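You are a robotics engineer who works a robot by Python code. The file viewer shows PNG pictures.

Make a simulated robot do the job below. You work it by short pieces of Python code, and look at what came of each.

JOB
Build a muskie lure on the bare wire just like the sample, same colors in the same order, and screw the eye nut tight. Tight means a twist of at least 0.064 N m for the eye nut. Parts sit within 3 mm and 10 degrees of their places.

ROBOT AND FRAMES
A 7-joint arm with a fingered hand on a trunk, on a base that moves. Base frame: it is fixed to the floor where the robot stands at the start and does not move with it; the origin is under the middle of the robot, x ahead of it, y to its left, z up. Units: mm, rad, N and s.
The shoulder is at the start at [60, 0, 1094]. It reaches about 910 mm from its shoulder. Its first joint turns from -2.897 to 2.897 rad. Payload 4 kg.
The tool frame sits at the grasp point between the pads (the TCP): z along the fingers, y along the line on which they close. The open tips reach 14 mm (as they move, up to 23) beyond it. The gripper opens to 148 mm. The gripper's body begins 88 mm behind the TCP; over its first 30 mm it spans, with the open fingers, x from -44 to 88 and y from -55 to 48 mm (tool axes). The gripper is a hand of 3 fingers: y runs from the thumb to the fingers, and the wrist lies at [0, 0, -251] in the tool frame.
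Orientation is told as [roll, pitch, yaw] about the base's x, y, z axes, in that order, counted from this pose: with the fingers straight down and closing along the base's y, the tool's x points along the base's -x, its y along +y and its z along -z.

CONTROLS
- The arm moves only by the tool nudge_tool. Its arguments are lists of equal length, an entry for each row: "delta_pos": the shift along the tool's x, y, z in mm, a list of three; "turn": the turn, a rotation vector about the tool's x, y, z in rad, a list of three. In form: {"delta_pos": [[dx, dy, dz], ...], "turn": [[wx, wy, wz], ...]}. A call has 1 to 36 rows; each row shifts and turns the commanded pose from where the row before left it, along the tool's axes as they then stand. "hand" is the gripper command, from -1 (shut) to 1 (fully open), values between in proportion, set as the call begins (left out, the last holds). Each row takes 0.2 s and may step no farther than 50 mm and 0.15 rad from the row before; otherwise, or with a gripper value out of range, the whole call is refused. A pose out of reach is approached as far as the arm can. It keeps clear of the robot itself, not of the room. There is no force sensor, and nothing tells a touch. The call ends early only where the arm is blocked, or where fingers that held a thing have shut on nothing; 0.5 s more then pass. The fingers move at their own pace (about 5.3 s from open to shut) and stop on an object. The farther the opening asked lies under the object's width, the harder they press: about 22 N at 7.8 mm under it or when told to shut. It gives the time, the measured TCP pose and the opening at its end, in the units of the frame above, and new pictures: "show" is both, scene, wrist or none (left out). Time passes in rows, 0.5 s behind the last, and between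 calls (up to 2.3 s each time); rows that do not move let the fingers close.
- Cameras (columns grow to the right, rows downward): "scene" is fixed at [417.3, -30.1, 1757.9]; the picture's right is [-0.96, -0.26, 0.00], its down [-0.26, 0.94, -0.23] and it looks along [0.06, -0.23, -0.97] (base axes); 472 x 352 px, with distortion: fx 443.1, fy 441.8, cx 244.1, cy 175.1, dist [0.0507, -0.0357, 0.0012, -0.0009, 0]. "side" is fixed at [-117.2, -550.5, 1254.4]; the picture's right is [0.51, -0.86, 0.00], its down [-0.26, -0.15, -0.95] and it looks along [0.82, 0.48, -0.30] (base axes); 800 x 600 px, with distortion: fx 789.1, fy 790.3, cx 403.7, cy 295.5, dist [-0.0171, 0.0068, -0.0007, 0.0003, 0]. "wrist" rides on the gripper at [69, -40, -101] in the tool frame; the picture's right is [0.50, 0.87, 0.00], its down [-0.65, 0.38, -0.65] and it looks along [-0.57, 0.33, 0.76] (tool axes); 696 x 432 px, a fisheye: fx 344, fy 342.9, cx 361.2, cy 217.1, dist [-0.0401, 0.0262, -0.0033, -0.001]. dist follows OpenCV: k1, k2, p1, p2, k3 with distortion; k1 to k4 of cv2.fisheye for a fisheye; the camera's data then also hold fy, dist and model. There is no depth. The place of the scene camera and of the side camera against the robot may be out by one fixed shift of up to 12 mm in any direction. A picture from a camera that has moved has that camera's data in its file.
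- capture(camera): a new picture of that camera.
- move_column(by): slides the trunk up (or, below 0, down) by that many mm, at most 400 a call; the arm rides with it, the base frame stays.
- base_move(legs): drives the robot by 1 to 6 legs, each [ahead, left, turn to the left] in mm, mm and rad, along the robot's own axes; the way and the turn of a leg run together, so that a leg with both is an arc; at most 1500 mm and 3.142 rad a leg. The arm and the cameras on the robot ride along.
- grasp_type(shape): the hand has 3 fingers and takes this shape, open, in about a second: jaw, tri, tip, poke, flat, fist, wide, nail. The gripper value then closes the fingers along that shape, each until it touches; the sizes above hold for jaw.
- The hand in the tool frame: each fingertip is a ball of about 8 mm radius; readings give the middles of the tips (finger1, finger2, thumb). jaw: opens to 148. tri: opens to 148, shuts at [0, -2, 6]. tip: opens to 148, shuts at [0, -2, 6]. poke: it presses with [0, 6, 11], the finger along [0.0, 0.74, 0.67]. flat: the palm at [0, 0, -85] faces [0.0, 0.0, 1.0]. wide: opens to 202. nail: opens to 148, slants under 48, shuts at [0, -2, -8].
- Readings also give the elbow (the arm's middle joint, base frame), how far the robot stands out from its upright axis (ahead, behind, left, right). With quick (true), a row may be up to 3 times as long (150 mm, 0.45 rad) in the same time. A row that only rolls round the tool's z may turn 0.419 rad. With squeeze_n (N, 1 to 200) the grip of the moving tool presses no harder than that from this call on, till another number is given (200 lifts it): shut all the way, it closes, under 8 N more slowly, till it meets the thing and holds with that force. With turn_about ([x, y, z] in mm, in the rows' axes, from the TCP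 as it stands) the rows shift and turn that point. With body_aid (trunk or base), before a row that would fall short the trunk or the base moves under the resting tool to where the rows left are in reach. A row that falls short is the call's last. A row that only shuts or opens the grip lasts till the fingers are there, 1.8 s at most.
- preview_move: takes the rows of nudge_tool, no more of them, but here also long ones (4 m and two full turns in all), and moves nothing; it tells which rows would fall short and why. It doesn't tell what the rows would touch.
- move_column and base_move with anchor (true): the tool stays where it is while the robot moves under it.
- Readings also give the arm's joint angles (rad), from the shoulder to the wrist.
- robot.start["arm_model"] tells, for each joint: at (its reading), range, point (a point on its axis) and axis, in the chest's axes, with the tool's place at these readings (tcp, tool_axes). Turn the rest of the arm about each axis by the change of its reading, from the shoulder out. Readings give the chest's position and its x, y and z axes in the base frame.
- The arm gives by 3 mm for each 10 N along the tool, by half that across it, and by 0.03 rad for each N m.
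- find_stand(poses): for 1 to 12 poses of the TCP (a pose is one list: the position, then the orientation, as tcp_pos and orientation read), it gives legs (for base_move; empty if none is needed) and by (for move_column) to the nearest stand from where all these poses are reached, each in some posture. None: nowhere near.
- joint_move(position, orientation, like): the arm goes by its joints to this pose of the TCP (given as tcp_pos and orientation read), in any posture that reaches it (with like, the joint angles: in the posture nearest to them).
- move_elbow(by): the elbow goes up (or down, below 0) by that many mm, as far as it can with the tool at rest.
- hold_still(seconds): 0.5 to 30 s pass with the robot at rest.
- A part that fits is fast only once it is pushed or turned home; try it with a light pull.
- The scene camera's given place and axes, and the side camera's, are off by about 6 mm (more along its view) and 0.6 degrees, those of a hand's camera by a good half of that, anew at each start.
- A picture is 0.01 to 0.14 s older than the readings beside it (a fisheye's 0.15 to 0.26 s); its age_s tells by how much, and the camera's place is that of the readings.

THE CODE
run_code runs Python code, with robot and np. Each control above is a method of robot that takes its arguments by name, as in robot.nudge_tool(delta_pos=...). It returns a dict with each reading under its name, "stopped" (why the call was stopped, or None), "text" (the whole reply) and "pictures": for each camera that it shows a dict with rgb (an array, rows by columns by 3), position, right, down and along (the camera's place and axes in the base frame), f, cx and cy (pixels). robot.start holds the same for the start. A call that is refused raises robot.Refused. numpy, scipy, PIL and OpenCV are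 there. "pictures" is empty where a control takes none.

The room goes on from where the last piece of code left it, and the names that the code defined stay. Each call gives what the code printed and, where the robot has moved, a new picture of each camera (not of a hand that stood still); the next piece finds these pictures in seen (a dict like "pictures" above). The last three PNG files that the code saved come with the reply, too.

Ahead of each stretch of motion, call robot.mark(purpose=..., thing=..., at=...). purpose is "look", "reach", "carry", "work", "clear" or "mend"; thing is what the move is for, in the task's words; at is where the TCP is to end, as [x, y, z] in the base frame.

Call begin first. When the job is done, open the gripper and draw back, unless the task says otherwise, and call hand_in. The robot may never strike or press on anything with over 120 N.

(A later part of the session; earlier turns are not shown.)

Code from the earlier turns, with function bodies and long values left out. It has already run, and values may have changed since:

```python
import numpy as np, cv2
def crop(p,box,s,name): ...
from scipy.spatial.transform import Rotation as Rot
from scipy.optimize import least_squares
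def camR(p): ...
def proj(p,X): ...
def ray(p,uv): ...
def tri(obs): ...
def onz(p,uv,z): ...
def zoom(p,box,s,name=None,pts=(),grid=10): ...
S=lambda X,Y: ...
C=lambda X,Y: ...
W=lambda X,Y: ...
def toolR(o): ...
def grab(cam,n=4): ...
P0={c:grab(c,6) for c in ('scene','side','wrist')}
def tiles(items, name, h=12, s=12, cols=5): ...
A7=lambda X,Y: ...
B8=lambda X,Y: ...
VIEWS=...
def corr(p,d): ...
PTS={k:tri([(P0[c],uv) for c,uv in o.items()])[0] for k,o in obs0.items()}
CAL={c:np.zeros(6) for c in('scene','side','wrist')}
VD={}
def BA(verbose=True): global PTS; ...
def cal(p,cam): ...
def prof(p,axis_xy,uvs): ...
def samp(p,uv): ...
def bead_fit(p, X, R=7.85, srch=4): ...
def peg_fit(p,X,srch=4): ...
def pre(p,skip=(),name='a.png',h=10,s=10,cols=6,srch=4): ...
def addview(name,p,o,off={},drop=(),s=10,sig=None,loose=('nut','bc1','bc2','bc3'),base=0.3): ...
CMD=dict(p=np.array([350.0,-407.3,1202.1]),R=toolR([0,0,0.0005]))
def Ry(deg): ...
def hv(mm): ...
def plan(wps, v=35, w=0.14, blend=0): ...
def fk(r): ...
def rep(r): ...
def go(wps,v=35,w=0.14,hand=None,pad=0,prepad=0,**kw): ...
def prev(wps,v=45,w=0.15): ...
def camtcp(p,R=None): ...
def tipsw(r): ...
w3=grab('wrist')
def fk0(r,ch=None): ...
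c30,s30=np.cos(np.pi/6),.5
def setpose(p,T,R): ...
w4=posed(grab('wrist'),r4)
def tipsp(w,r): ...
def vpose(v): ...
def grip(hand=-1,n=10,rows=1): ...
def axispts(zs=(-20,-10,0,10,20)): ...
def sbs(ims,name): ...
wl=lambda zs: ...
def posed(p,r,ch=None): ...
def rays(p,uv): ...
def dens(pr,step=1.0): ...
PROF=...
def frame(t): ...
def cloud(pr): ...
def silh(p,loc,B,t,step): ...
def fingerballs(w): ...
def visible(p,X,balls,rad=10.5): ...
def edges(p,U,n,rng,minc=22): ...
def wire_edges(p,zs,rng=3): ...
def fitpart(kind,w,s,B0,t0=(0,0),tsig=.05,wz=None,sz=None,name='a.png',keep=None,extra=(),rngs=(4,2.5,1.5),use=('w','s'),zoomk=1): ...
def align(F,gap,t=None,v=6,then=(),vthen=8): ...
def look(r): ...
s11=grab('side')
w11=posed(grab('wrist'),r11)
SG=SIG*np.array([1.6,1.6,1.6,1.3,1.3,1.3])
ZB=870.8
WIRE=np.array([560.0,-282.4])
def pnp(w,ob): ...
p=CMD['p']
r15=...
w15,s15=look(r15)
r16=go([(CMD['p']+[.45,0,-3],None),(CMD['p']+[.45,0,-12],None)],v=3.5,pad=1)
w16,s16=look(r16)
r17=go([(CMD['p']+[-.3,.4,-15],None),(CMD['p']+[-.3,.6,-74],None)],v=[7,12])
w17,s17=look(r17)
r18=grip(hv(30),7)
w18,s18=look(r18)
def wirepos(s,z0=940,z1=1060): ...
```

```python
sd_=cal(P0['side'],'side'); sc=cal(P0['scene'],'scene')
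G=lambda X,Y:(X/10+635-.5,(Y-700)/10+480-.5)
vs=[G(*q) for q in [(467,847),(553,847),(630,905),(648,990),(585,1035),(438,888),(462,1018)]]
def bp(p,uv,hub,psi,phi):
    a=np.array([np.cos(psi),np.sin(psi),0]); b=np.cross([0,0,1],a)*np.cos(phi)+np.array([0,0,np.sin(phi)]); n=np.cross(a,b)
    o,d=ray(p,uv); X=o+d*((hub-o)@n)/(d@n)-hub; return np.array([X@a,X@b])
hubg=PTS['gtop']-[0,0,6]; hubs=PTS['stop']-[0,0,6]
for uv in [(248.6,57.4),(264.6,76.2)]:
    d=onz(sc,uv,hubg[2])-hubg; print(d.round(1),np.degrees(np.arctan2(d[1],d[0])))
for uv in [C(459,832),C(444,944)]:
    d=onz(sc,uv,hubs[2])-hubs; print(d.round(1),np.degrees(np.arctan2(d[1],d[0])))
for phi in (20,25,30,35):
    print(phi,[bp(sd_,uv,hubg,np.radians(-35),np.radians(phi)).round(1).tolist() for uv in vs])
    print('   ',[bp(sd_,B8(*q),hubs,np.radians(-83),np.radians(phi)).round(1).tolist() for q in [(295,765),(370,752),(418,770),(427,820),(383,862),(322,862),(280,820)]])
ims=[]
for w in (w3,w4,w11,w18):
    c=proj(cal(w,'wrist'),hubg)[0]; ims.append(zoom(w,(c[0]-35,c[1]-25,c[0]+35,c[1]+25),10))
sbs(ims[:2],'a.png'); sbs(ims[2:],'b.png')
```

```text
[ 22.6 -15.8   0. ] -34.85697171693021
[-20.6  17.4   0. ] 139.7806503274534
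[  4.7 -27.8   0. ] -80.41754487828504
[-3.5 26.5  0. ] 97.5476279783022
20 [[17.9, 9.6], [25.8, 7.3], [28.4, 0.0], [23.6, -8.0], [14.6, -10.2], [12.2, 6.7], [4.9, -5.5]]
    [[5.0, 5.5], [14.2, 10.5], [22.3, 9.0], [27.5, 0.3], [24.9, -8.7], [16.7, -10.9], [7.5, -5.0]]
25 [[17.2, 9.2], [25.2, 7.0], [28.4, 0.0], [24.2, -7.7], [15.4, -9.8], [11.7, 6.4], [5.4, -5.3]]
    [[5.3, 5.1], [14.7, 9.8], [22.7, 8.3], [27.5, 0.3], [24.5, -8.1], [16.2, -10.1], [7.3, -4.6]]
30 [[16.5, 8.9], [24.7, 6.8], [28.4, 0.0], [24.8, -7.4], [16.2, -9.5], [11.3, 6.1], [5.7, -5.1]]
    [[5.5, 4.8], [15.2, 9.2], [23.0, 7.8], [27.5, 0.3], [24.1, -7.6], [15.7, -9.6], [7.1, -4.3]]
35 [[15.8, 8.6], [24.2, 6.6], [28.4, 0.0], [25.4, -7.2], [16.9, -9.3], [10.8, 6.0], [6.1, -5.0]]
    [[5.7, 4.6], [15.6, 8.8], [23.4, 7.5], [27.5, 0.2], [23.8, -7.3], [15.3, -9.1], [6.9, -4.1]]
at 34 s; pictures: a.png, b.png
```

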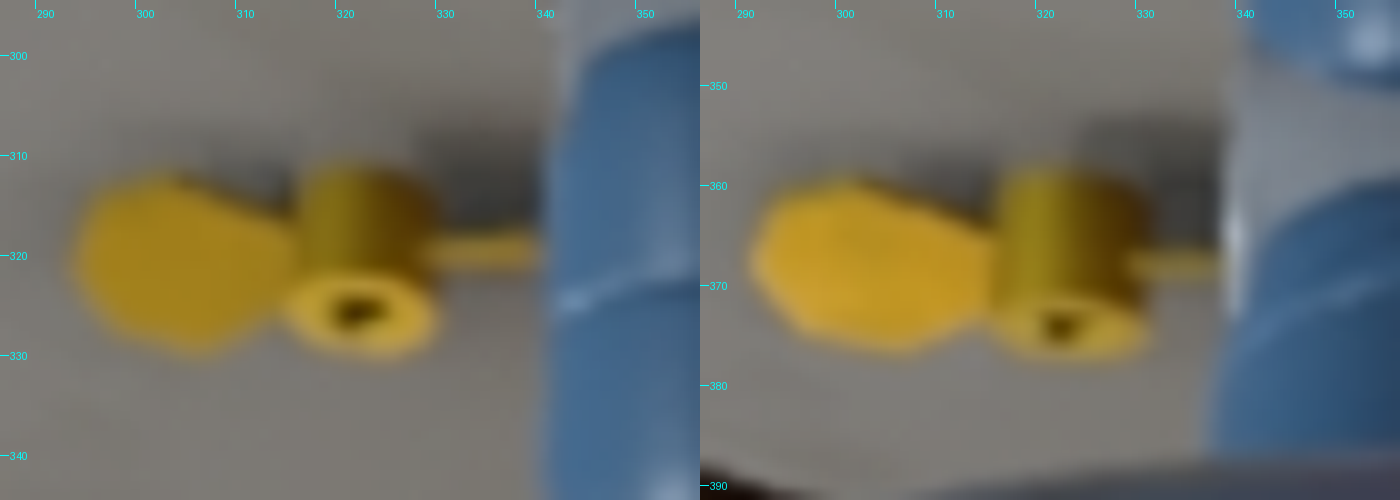

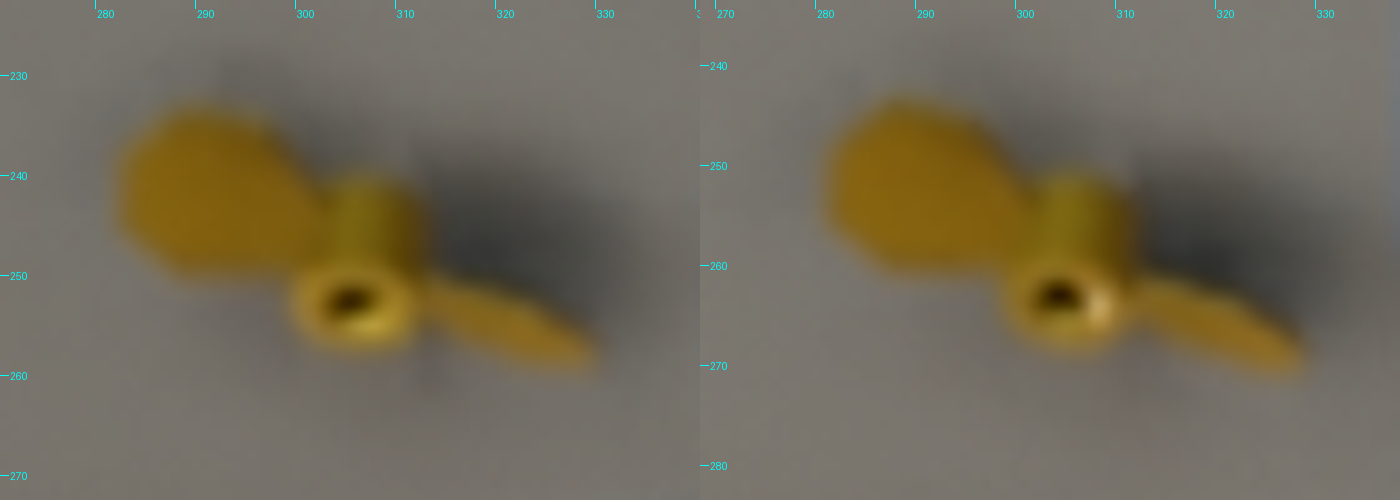

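```python
BL=np.array([(5,3.5),(16,9),(24,7),(28,0)])
xs=np.arange(5,28.01,.25); bl=[]
for x in xs:
    hw=np.interp(x,BL[:,0],BL[:,1])
    for s_ in np.linspace(-hw,hw,41):
        for th in(-.6,.6): bl.append([x,s_*c30-th*.5,6+s_*.5+th*c30])
bl=np.array(bl); BLADES=np.r_[bl,bl*[-1,-1,1]]
def zmin(az,rho,R=8):
    c=rho*np.array([np.cos(np.radians(az)),np.sin(np.radians(az))]); d2=((BLADES[:,:2]-c)**2).sum(1); k=d2<R*R
    return (BLADES[k,2]+np.sqrt(R*R-d2[k])).max() if k.any() else 0
print('az  ',[13.5,15,17,19,21,24,27])
for az in range(-90,91,5): print(az,[round(float(zmin(az,rho)),1) for rho in (13.5,15,17,19,21,24,27)])
```

```text
az   [13.5, 15, 17, 19, 21, 24, 27]
-90 [0.0, 0.0, 0.0, 0.0, 0.0, 0.0, 0.0]
-85 [0.0, 0.0, 0.0, 0.0, 0.0, 0.0, 0.0]
-80 [0.0, 0.0, 0.0, 0.0, 0.0, 0.0, 0.0]
-75 [0.0, 0.0, 0.0, 0.0, 0.0, 0.0, 0.0]
-70 [0.0, 0.0, 0.0, 0.0, 0.0, 0.0, 0.0]
-65 [5.2, 0.0, 0.0, 0.0, 0.0, 0.0, 0.0]
-60 [7.7, 4.8, 0.0, 0.0, 0.0, 0.0, 0.0]
-55 [8.9, 7.5, 4.5, 0.0, 0.0, 0.0, 0.0]
-50 [9.8, 8.9, 7.4, 5.3, 0.0, 0.0, 0.0]
-45 [10.4, 9.7, 8.7, 7.6, 6.1, 0.0, 0.0]
-40 [10.9, 10.4, 9.6, 8.8, 7.9, 4.4, 0.0]
-35 [11.5, 11.0, 10.3, 9.6, 9.0, 7.3, 0.0]
-30 [12.0, 11.6, 11.0, 10.4, 9.9, 8.9, 6.9]
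-25 [12.6, 12.3, 11.8, 11.3, 10.8, 10.1, 9.2]
-20 [13.3, 13.0, 12.6, 12.2, 11.8, 11.2, 10.6]
-15 [13.9, 13.7, 13.4, 13.1, 12.8, 12.3, 11.9]
-10 [14.6, 14.4, 14.2, 14.0, 13.8, 13.5, 13.2]
-5 [15.2, 15.2, 15.1, 15.0, 14.9, 14.7, 14.6]
0 [15.9, 15.9, 15.9, 15.9, 15.9, 15.9, 15.8]
5 [16.6, 16.7, 16.8, 16.9, 17.0, 17.1, 16.7]
10 [17.3, 17.4, 17.6, 17.8, 17.9, 17.9, 17.5]
15 [17.8, 18.1, 18.4, 18.5, 18.4, 18.2, 17.6]
20 [18.2, 18.5, 18.8, 18.8, 18.6, 18.0, 17.1]
25 [18.3, 18.6, 19.0, 18.9, 18.5, 17.5, 15.8]
30 [18.2, 18.5, 18.9, 18.8, 18.1, 16.5, 13.4]
35 [17.9, 18.1, 18.4, 18.2, 17.5, 14.8, 0.0]
40 [17.4, 17.5, 17.6, 17.3, 16.3, 12.2, 0.0]
45 [16.7, 16.6, 16.3, 15.7, 14.1, 0.0, 0.0]
50 [15.7, 15.2, 14.3, 12.8, 0.0, 0.0, 0.0]
55 [14.3, 13.2, 10.9, 0.0, 0.0, 0.0, 0.0]
60 [12.4, 10.1, 0.0, 0.0, 0.0, 0.0, 0.0]
65 [9.5, 0.0, 0.0, 0.0, 0.0, 0.0, 0.0]
70 [0.0, 0.0, 0.0, 0.0, 0.0, 0.0, 0.0]
75 [0.0, 0.0, 0.0, 0.0, 0.0, 0.0, 0.0]
80 [0.0, 0.0, 0.0, 0.0, 0.0, 0.0, 0.0]
85 [0.0, 0.0, 0.0, 0.0, 0.0, 0.0, 0.0]
90 [0.0, 0.0, 0.0, 0.0, 0.0, 0.0, 0.0]
at 34 s; pictures: none, as the robot has not moved
```

```python
robot.mark(purpose='reach',thing='silver prop',at=[545,-101,891])
p=CMD['p']
r19=go([(p+[-36,20,4],None),((533,-195,1000),Ry(-118.5)),((544.8,-103,935),None),((545,-100.3,917),None),((545,-100.3,902),None)],v=[22,35,35,20,13],hand=hv(22),pad=1)
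w19,s19=look(r19); print(w19['T'])
o19=pre(w19,srch=6,h=24,s=5,cols=5,skip=('otop','white','wbot'),name='b.png')
def propoutline(B,psi,t=(0,0)):
    pl=dens(np.r_[BL,(BL*[1,-1])[::-1]],1.0); b=np.c_[pl[:,0],pl[:,1]*c30,6+pl[:,1]*.5]
    L=np.r_[b,b*[-1,-1,1],cloud([(6,12)])[::5],cloud([(6,0)])[::5]]
    return B+L@Rot.from_euler('z',psi,degrees=True).as_matrix().T@frame(t).T
O=propoutline(PTS['stop']-[0,0,12],98.5)
sbs([zoom(w19,(300,95,420,245),6,pts=proj(cal(w19,'wrist'),O)),zoom(s19,(315,345,395,425),10)],'a.png')
```

```text
t 36.3 stopped None | cmd [ 545.  -100.3  902. ] tcp [544.9, -99.8, 902.6] [-0.001, -0.004, -2.069] fk [545.1 -99.6 904.8]
  open 23.0 [[16.5, 9.4, 6.2], [-15.3, 9.0, 6.1], [1.1, -19.0, 6.2]] q [-0.853, 0.651, -0.855, 1.955, 0.654, 0.841, 0.136] elbow [293.4, -27.3, 1347.9] chest [67.1, -176.3, 1096.2]
[ 545.02777889 -100.36923852  903.97410059]
at 36 s; pictures: scene, wrist, side, b.png, a.png
```

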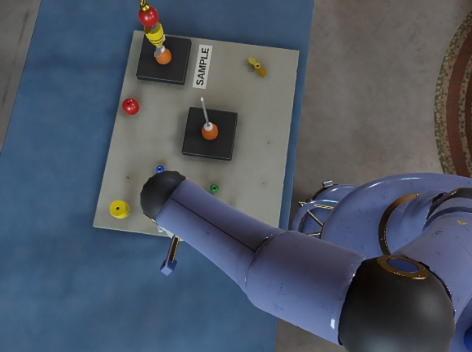

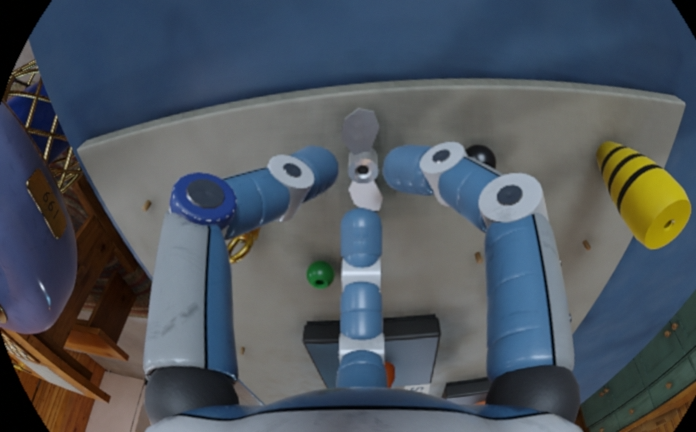

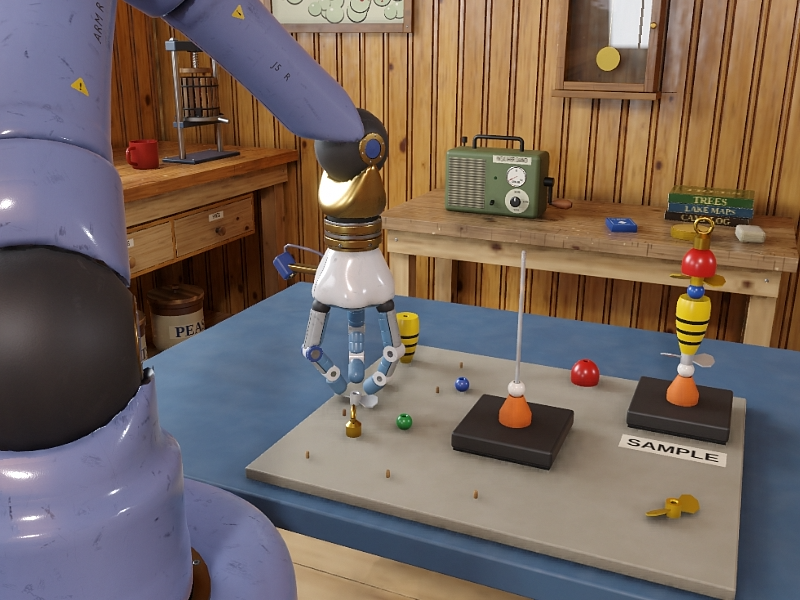

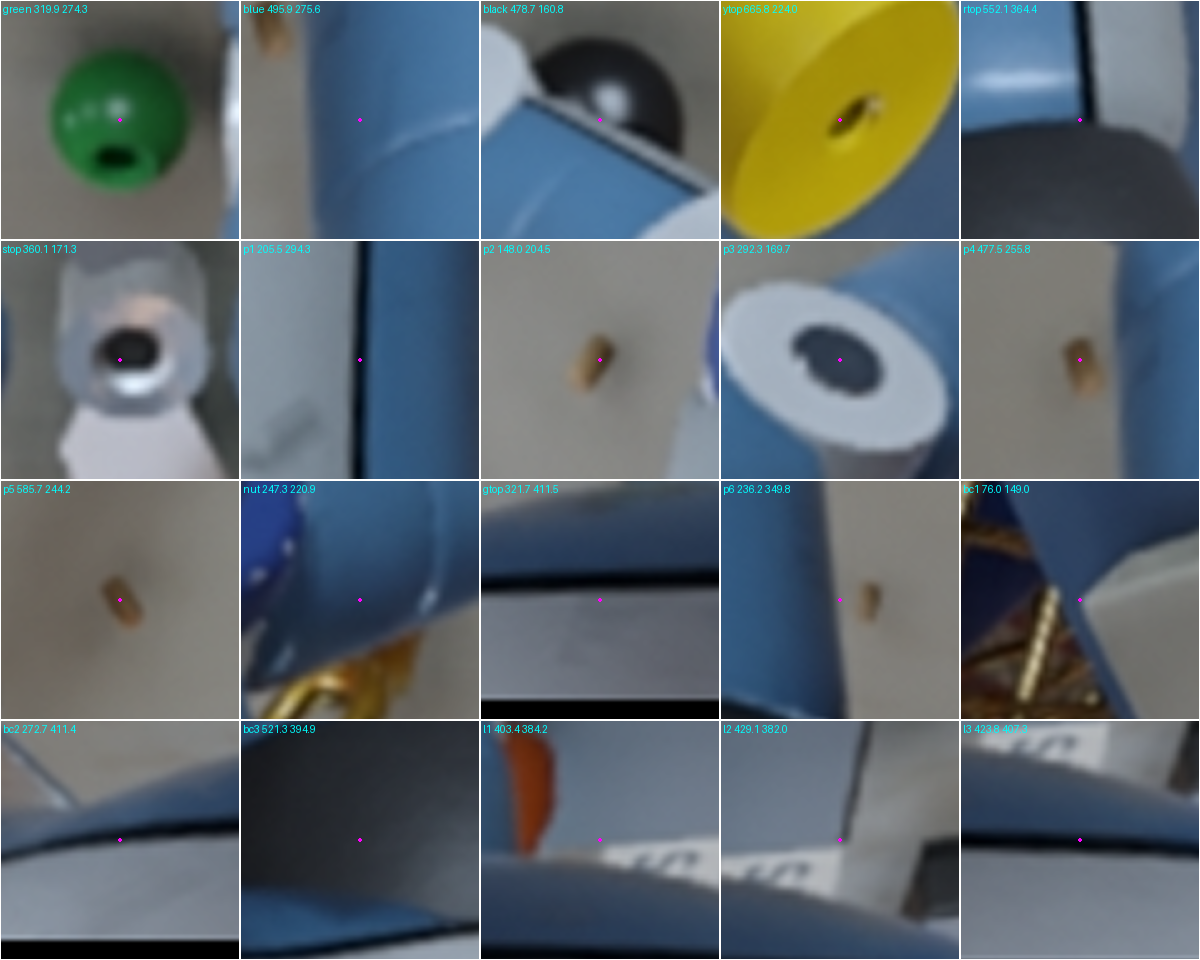

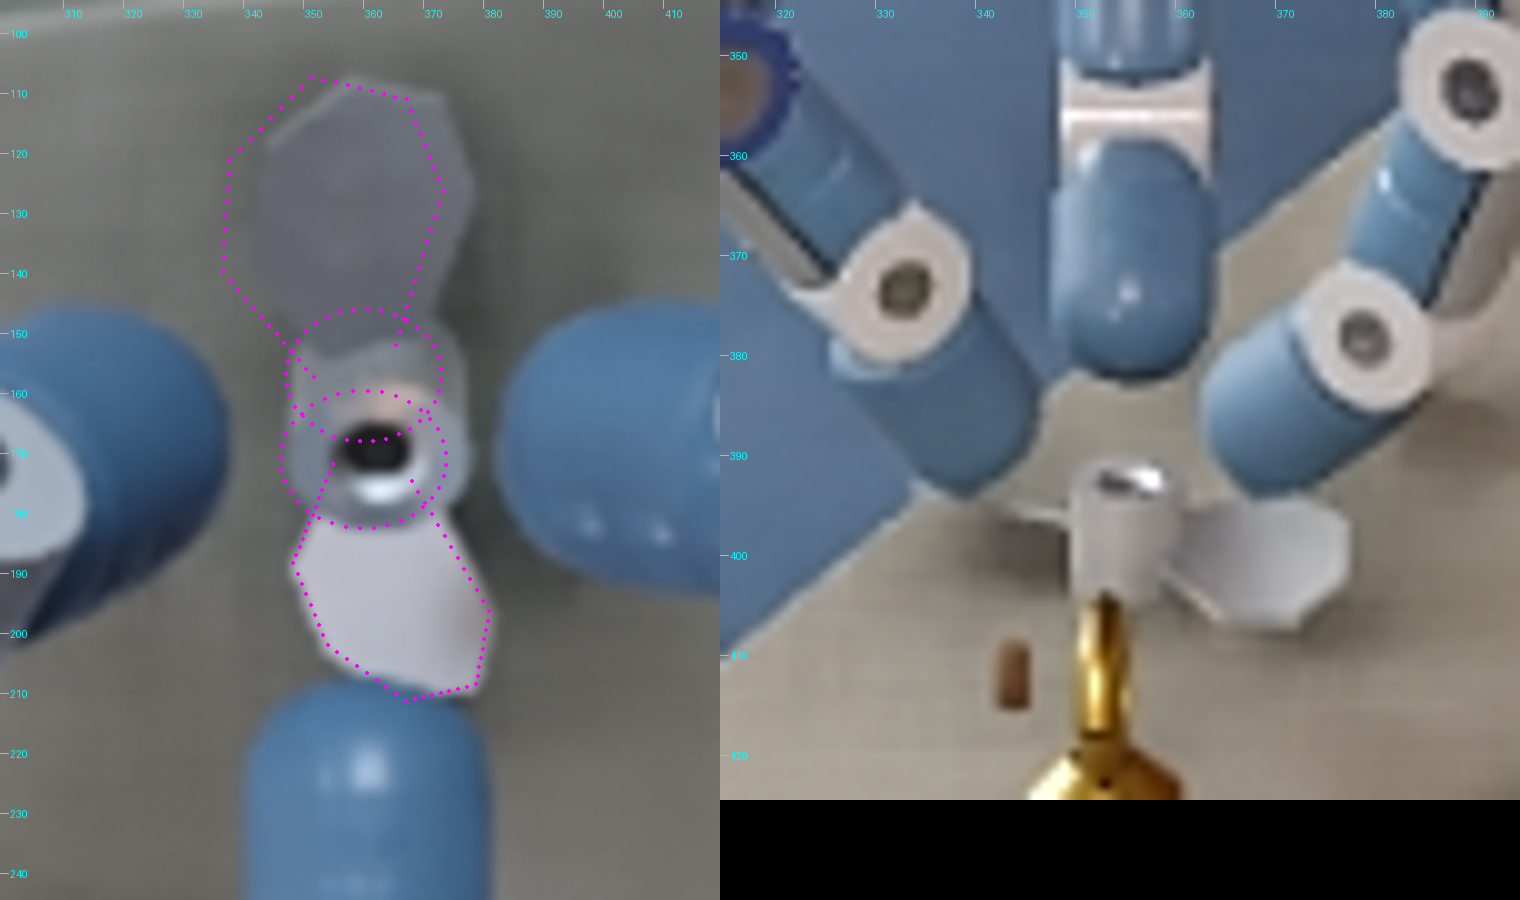

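```python
PROF['hub']=[(6.5,0),(6.5,12)]
addview('w19',w19,o19,s=5,off=dict(ytop=(12,0),stop=(14,-4),p2=(-6,3),p4=(3,6),p5=(2,2),p6=(30,2),bc1=(3,5)),drop=('blue','black','p1','p3'),sig=SG,base=.4)
BA(False)
T,R=vpose('w19'); print(T,R[:,2],PTS['stop'],PTS['stop']-T,PTS['ytop'],PTS['l1'],PTS['wtop'],CAL['wrist'])
def propoutline(B,psi,t=(0,0)):
    pl=dens(np.r_[BL,(BL*[1,-1])[::-1]],1.0); b=np.c_[pl[:,0],pl[:,1]*c30,6+pl[:,1]*.5]
    L=np.r_[b,b*[-1,-1,1],cloud([(6.5,12)])[::5],cloud([(6.5,0)])[::5]]
    return B+L@Rot.from_euler('z',psi,degrees=True).as_matrix().T@frame(t).T
O=propoutline(PTS['stop']-[0,0,12],96)
sbs([zoom(w19,(300,95,420,245),6,pts=proj(corr(w19,CAL['wrist']+VD['w19']),O)),zoom(P0['side'],(325,375,385,415),14,pts=proj(cal(s19,'side'),O))],'a.png')
```

```text
[ 544.6882204  -100.68185293  903.23363848] [-0.00178279 -0.00327025 -0.99999306] [ 545.5878341  -100.75546418  882.68432468] [  0.8996137   -0.07361124 -20.54931379] [677.84707686 -86.80794965 930.83759872] [ 598.10643903 -378.36501992  870.80093352] [ 559.98789562 -282.17640486 1065.5797374 ] [ 1.67752832e-01  1.93906166e+00 -2.99142081e+00  6.11100930e-03
  4.82674776e-04  3.39669121e-03]
at 36 s; pictures: a.png
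```

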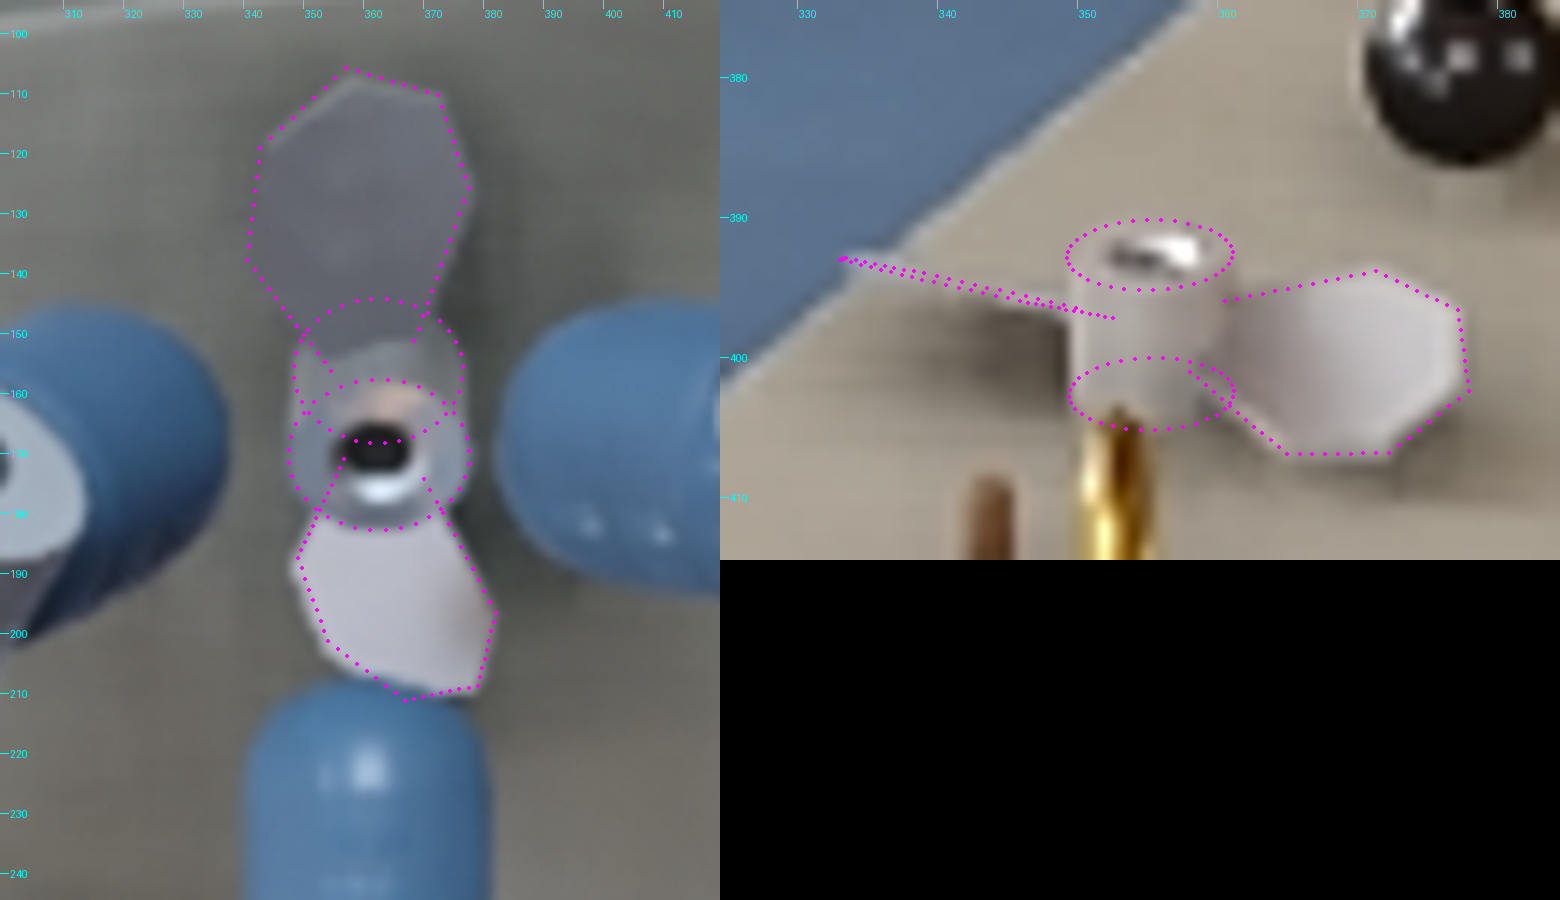

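```python
r20=go([(CMD['p']+[.9,0,-12],Ry(-121))],v=6,pad=1); w20,s20=look(r20); print(w20['T'])
def track(wa,wb,uv,guess,h=9,srch=6):
    A=cv2.getRectSubPix(wa['f32'],(2*h+1,2*h+1),tuple(map(float,uv))); B=cv2.getRectSubPix(wb['f32'],(2*(h+srch)+1,)*2,tuple(map(float,guess)))
    A=cv2.resize(A,None,fx=5,fy=5,interpolation=cv2.INTER_CUBIC); B=cv2.resize(B,None,fx=5,fy=5,interpolation=cv2.INTER_CUBIC)
    m=cv2.matchTemplate(B,A,cv2.TM_CCOEFF_NORMED); _,mx,_,l=cv2.minMaxLoc(m); return np.array(guess)+np.array(l)/5-srch,mx
def relpose(v,w,keys):
    q=cal(w,'wrist'); ob={}
    for k in keys:
        uv,mx=track(VIEWS[v]['p'],w,VIEWS[v]['obs'][k][0],proj(q,PTS[k])[0])
        if mx>.8: ob[k]=uv
    print(list(ob)); return pnp(w,ob)
T,R=relpose('w19',w20,['green','p2','p4','p5','p6','bc1','ytop']); print(T,PTS['stop']-T)
sbs([zoom(w20,(300,105,420,245),6,pts=proj(cal(setpose(w20,T,R),'wrist'),O)),zoom(s20,(315,355,395,425),10,pts=proj(cal(s19,'side'),O[::3]))],'a.png')
```

```text
t 37.3 stopped None | cmd [ 545.9 -100.3  890. ] tcp [547.2, -98.8, 892.1] [0.005, 0.0, -2.111] fk [546.2 -99.3 892.6]
  open 23.0 [[16.5, 9.4, 6.2], [-17.5, 8.4, 6.2], [1.1, -19.0, 6.2]] q [-0.84, 0.674, -0.838, 1.963, 0.689, 0.812, 0.15] elbow [302.5, -24.7, 1343.6] chest [67.1, -176.1, 1096.1]
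[546.56117735 -99.89111658 891.83035149]
['green', 'p2', 'p5', 'p6', 'ytop']
res [-0.2 -0.2 -0.4  0.4  0.1  0.1  2.9 -0.5 -0.1  0. ]
[ 546.01039627 -101.86366652  891.64298636] [-0.42256216  1.10820234 -8.95866168]
at 37 s; pictures: scene, wrist, side, a.png
```

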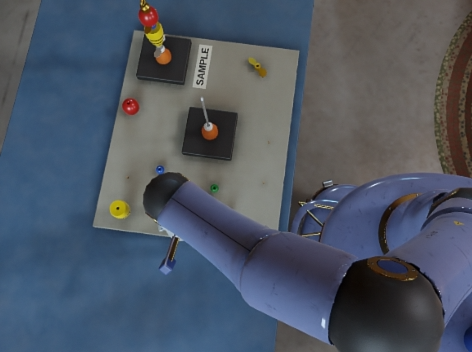

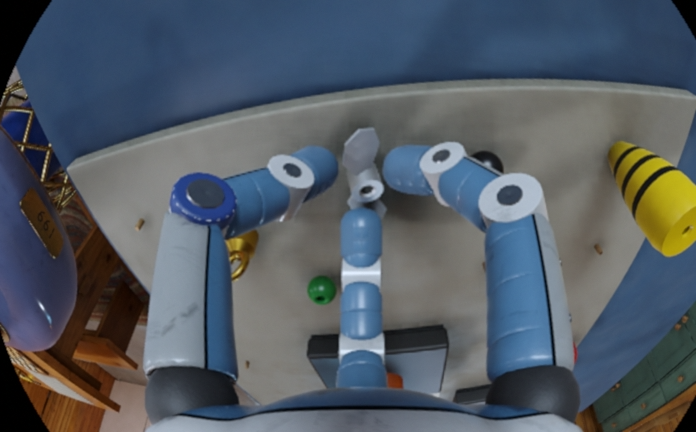

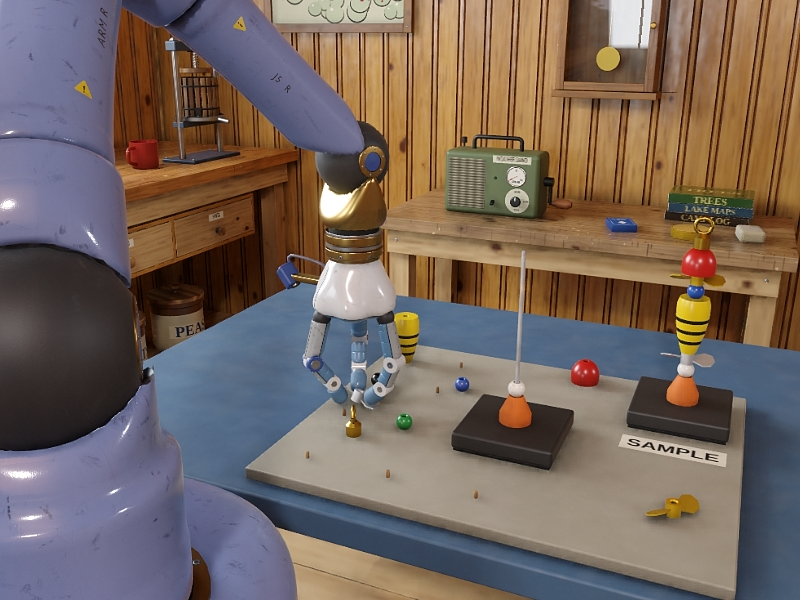

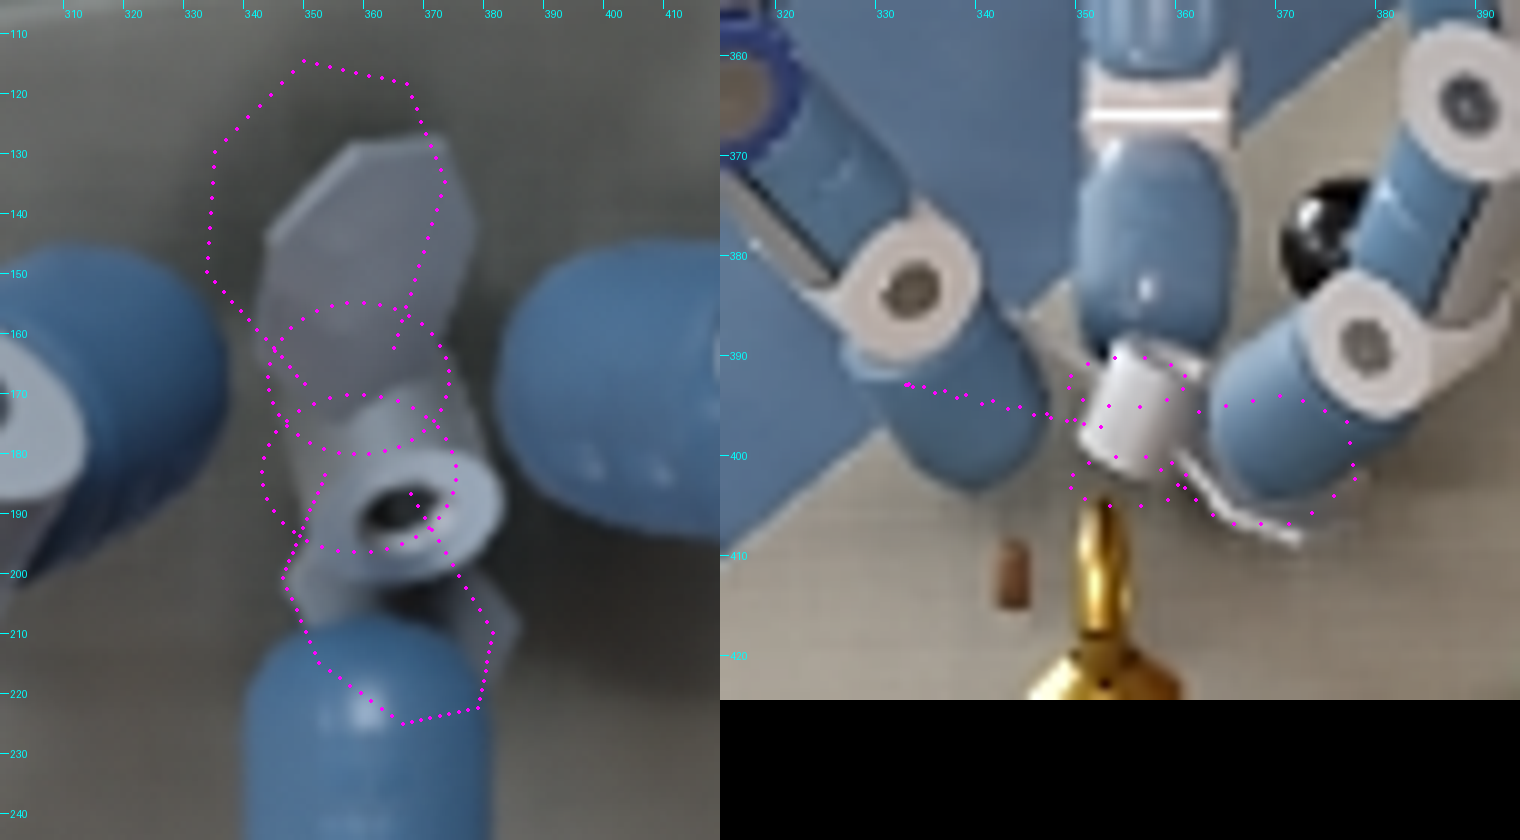

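```python
Z6=lambda X,Y:(X/6+300-.5,Y/6+105-.5)
def bv(x,s,sg=1): return np.array([sg*x,sg*s*c30,6+s*.5])
pairs=[(bv(28,0),Z6(352,150)),(bv(24,-7),Z6(443,139)),(bv(16,-9),Z6(477,232)),(bv(24,7),Z6(270,240)),(np.array([0,0,12]),Z6(410,517)),(bv(16,9,-1),Z6(521,628)),(bv(16,-9,-1),Z6(284,570))]
spairs=[(bv(24,-7,-1),((1298-720)/10+314.5,540/10+354.5)),(bv(16,-9,-1),((1226-720)/10+314.5,510/10+354.5))]
q=cal(setpose(w20,T,R),'wrist'); S_=cal(s20,'side')
def f(x):
    M=frame(x[3:5])@Rot.from_euler('z',x[5]).as_matrix()
    return np.concatenate([proj(q,x[:3]+M@l)[0]-uv for l,uv in pairs]+[proj(S_,x[:3]+M@l)[0]-uv for l,uv in spairs])
so=least_squares(f,np.r_[PTS['stop']-[0,0,12],.2,-.2,np.radians(96)]); x=so.x; print(x[:3],np.degrees(x[3:]),f(x).round(1))
M=frame(x[3:5])@Rot.from_euler('z',x[5]).as_matrix(); Bw=x[:3]+BLADES@M.T; print('lowest blade',Bw[:,2].min()-ZB,'lowest hub',(x[:3]+cloud(PROF['hub'])@M.T)[:,2].min()-ZB)
for tp in ([19*c30,9.5,6],[-19*c30,9.5,6],[0,-19,6]):
    c=T+R@tp; d=np.linalg.norm(Bw-c,axis=1); print(c.round(1),'dist to blade',d.min().round(2),(Bw[d.argmin()]-c).round(1),'in prop',(M.T@(c-x[:3])).round(1))
O2=propoutline(x[:3],np.degrees(x[5]),x[3:5])
sbs([zoom(w20,(300,105,420,245),6,pts=proj(q,O2)),zoom(s20,(330,370,390,420),14,pts=np.r_[proj(S_,O2[::2]),proj(S_,[T+R@np.array(tp) for tp in ([-19*c30,9.5,6],[0,-19,6])])])],'a.png')
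```

```text
[ 546.53793091 -100.31464164  873.49338797] [  9.759224   -12.62741547  94.77269981] [ 0.4 -1.2  0.6  0.5 -0.2 -1.6 -0.2  1.3 -1.   0.7 -0.5 -0.2  1.1  0.6
 -0.2 -0.3 -0.2  0.9]
lowest blade -0.08025461874501616 lowest hub 0.9064352730213159
[562.6 -92.6 885.7] dist to blade 13.06 [-10.5   2.5  -7.4] in prop [  9.3 -14.8  12.8]
[ 545.8 -120.9  885.6] dist to blade 10.39 [ 3.4  2.6 -9.5] in prop [-17.1   4.6  16. ]
[529.7 -92.2 885.6] dist to blade 10.76 [9.9 3.8 2. ] in prop [11.8 17.6  7. ]
at 37 s; pictures: a.png
```

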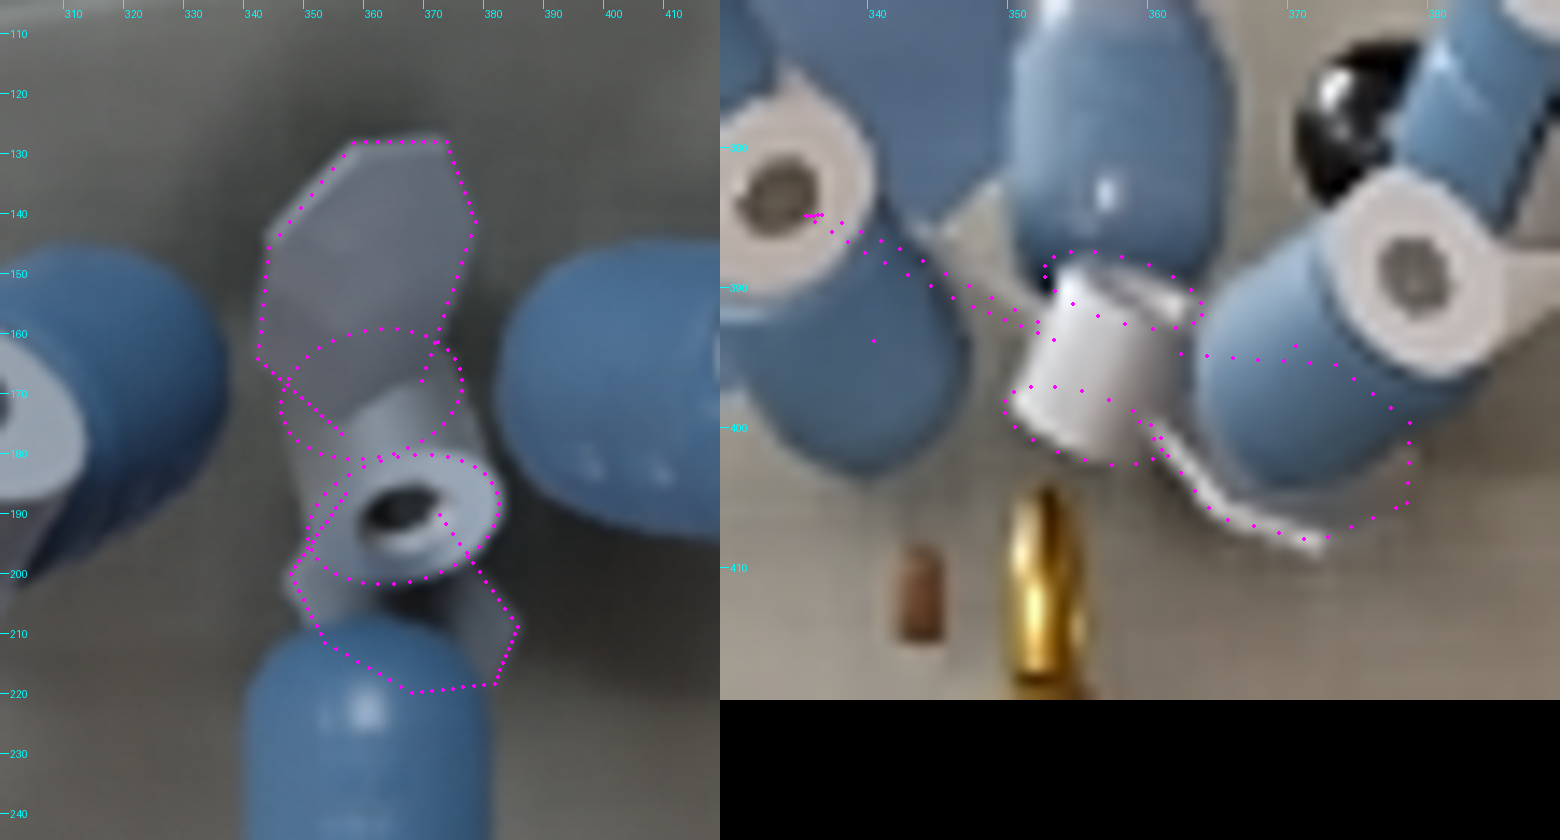

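```python
PINCH=np.array([8.35*c30,-8.35*.5,5.8])
def Rlean(yaw,tau=16):
    az=np.radians(yaw+210); return frame(np.radians(tau)*np.array([np.cos(az),np.sin(az)]))@Ry(yaw)
Rp=Rlean(-126); hub=np.r_[PTS['stop'][:2],ZB]
Tp=hub+[0,0,10.5]-Rp@PINCH; print(Tp)
robot.mark(purpose='mend',thing='silver prop',at=Tp.round().tolist())
r21=go([(CMD['p']+[0,0,6],None),(Tp+[0,0.5,14],Rp)],v=[5,6],w=.08,hand=hv(27),pad=1); w21,s21=look(r21); print(w21['T'])
o21=pre(w21,srch=6,h=24,s=5,cols=5,skip=('otop','white','wbot'),name='b.png')
sbs([zoom(w21,(300,85,420,245),6,pts=proj(cal(w21,'wrist'),O)),zoom(s21,(315,355,395,425),10,pts=proj(cal(s19,'side'),O[::3]))],'a.png')
```

```text
[ 544.91594202 -107.1480903   889.17688976]
t 39.0 stopped None | cmd [ 544.9 -106.6  903.2] tcp [543.9, -108.1, 903.6] [0.143, -0.235, -2.217] fk [ 543.7 -106.9  905.2]
  open 26.8 [[18.3, 11.6, 5.6], [-17.6, 9.9, 5.8], [0.3, -20.5, 5.7]] q [-1.052, 0.808, -1.002, 1.881, 0.503, 0.908, 0.482] elbow [281.2, 32.0, 1313.8] chest [67.0, -176.2, 1096.1]
[ 543.59351124 -107.87608974  904.50216048]
at 39 s; pictures: scene, wrist, side, b.png, a.png
```

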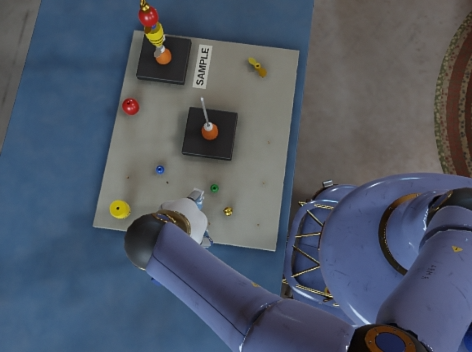

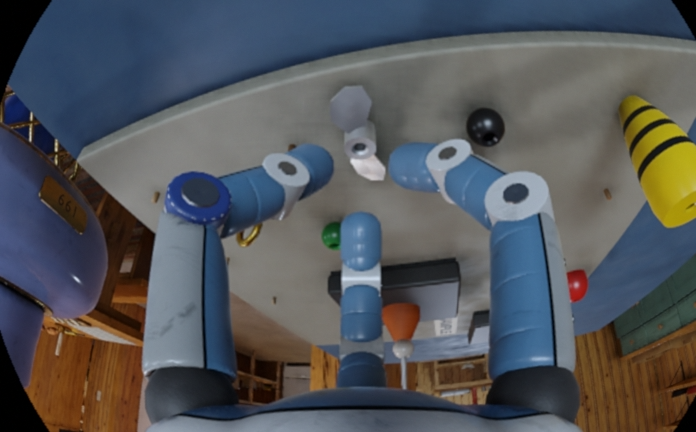

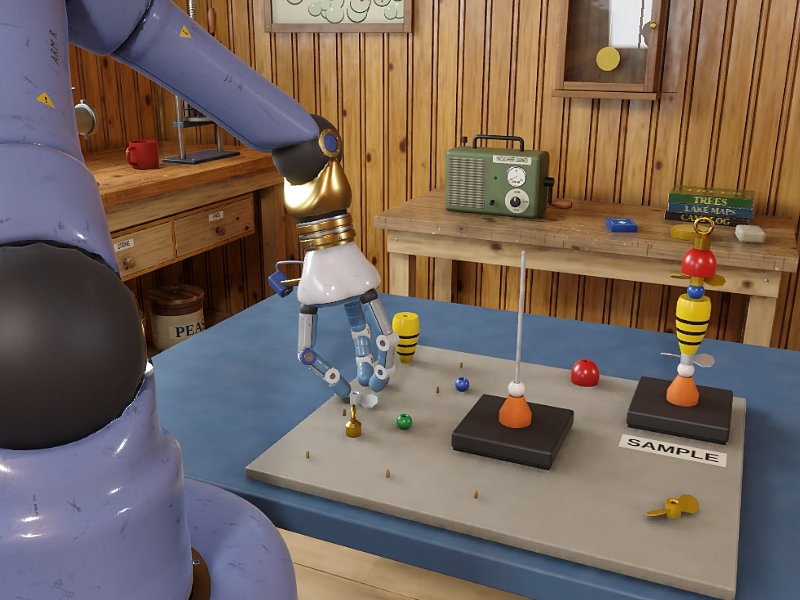

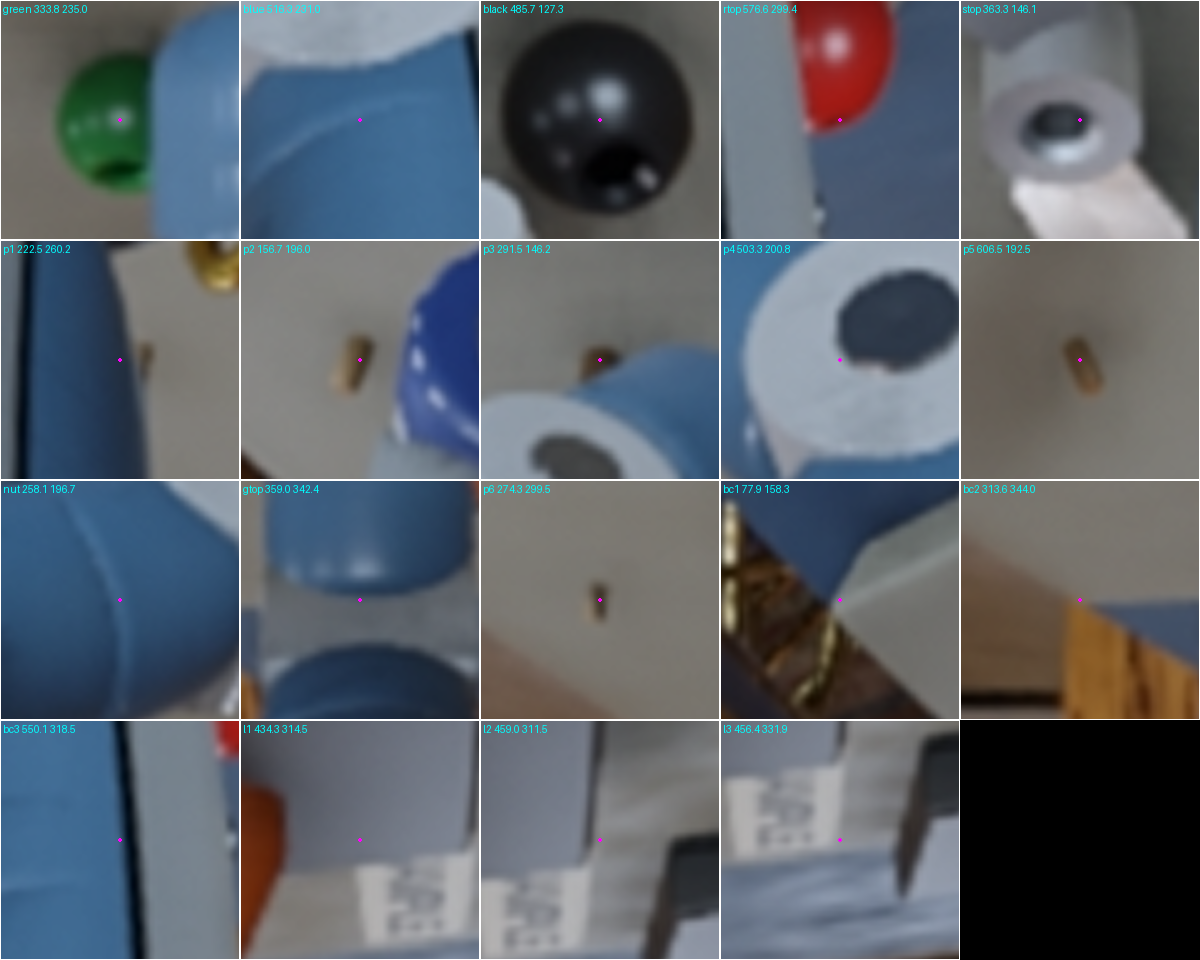

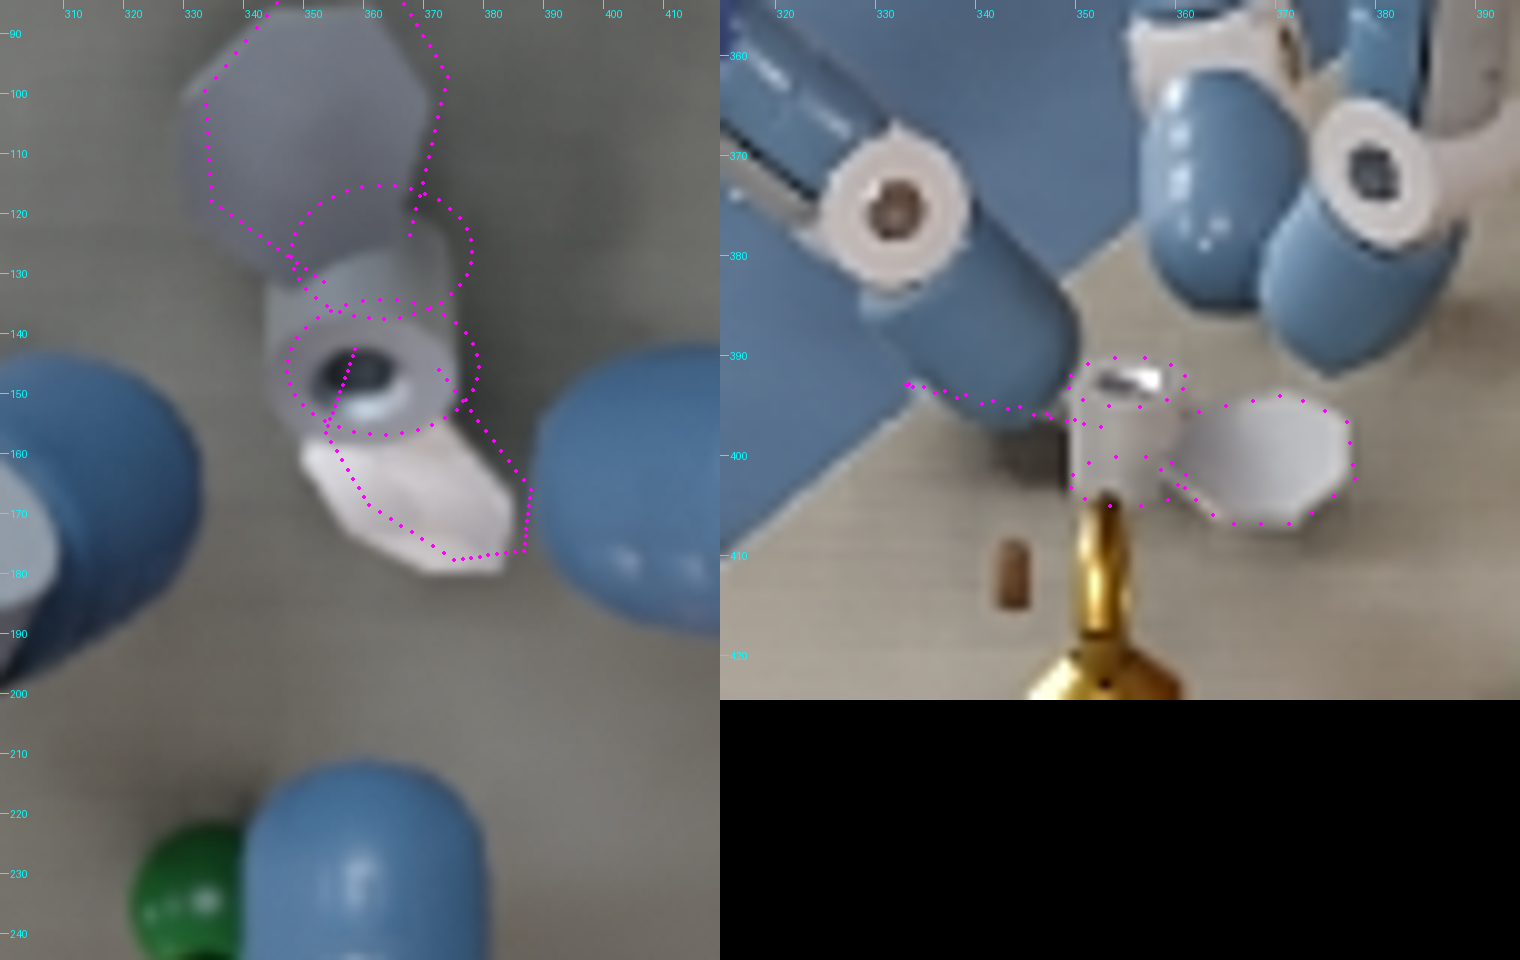

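```python
ob={k:o21[k]+np.array(d)/5 for k,d in dict(green=(2,3),black=(-2,-2),p2=(-6,5),p5=(3,5),p6=(-3,2),bc1=(-4,8)).items()}
T,R=pnp(w21,ob); q=cal(setpose(w21,T,R),'wrist')
top=onz(q,o21['stop']+np.array([-18,10])/5,ZB+12); print(T,top,'pinch',T+R@PINCH)
d=np.r_[top[:2],ZB+10.8]-(T+R@PINCH); print(d)
robot.mark(purpose='reach',thing='silver prop',at=Tp.round().tolist())
r22=go([(CMD['p']+d,None)],v=6,pad=1); w22,s22=look(r22); print(w22['T'])
VIEWS['w21']=dict(cam='wrist',p=w21,obs={k:(uv,.5) for k,uv in ob.items()},sig=SG)
T,R=relpose('w21',w22,['black','p2','p5','p6','bc1']); print(T,'hub-pinch',np.r_[top[:2],ZB]-(T+R@PINCH))
O=propoutline(top-[0,0,12],96); q=cal(setpose(w22,T,R),'wrist')
sbs([zoom(w22,(300,85,420,245),6,pts=np.r_[proj(q,O),proj(q,T+R@PINCH)]),zoom(s22,(315,355,395,425),10,pts=proj(cal(s19,'side'),O[::3]))],'a.png')
```

```text
res [ 0.7  0.1 -0.2 -0.   0.3 -0.6 -0.2  0.3  0.4 -0.3 -1.4  0.2]
[ 545.16920078 -107.95103843  903.60362225] [ 545.71346193 -100.79666346  882.8       ] pinch [ 545.86453179 -101.53252735  895.74985052]
[ -0.15106986   0.73586389 -14.14985052]
t 40.1 stopped None | cmd [ 544.8 -105.9  889. ] tcp [544.8, -105.9, 890.4] [0.144, -0.238, -2.216] fk [ 544.  -105.9  891.8]
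  open 27.1 [[18.3, 11.6, 5.6], [-17.6, 9.9, 5.8], [0.3, -20.5, 5.7]] q [-1.037, 0.829, -0.976, 1.885, 0.522, 0.88, 0.478] elbow [284.4, 33.1, 1307.9] chest [66.9, -176.2, 1096.2]
[ 544.38224159 -106.63957956  891.20655221]
['black', 'p2', 'p5', 'p6', 'bc1']
res [-0.2 -0.   0.9 -0.7  0.1  0.3  0.2 -0.3 -1.2  0.6]
[ 544.26548441 -106.9776962   891.12164392] hub-pinch [  0.75795551  -0.24460558 -12.47323377]
at 40 s; pictures: scene, wrist, side, a.png
```

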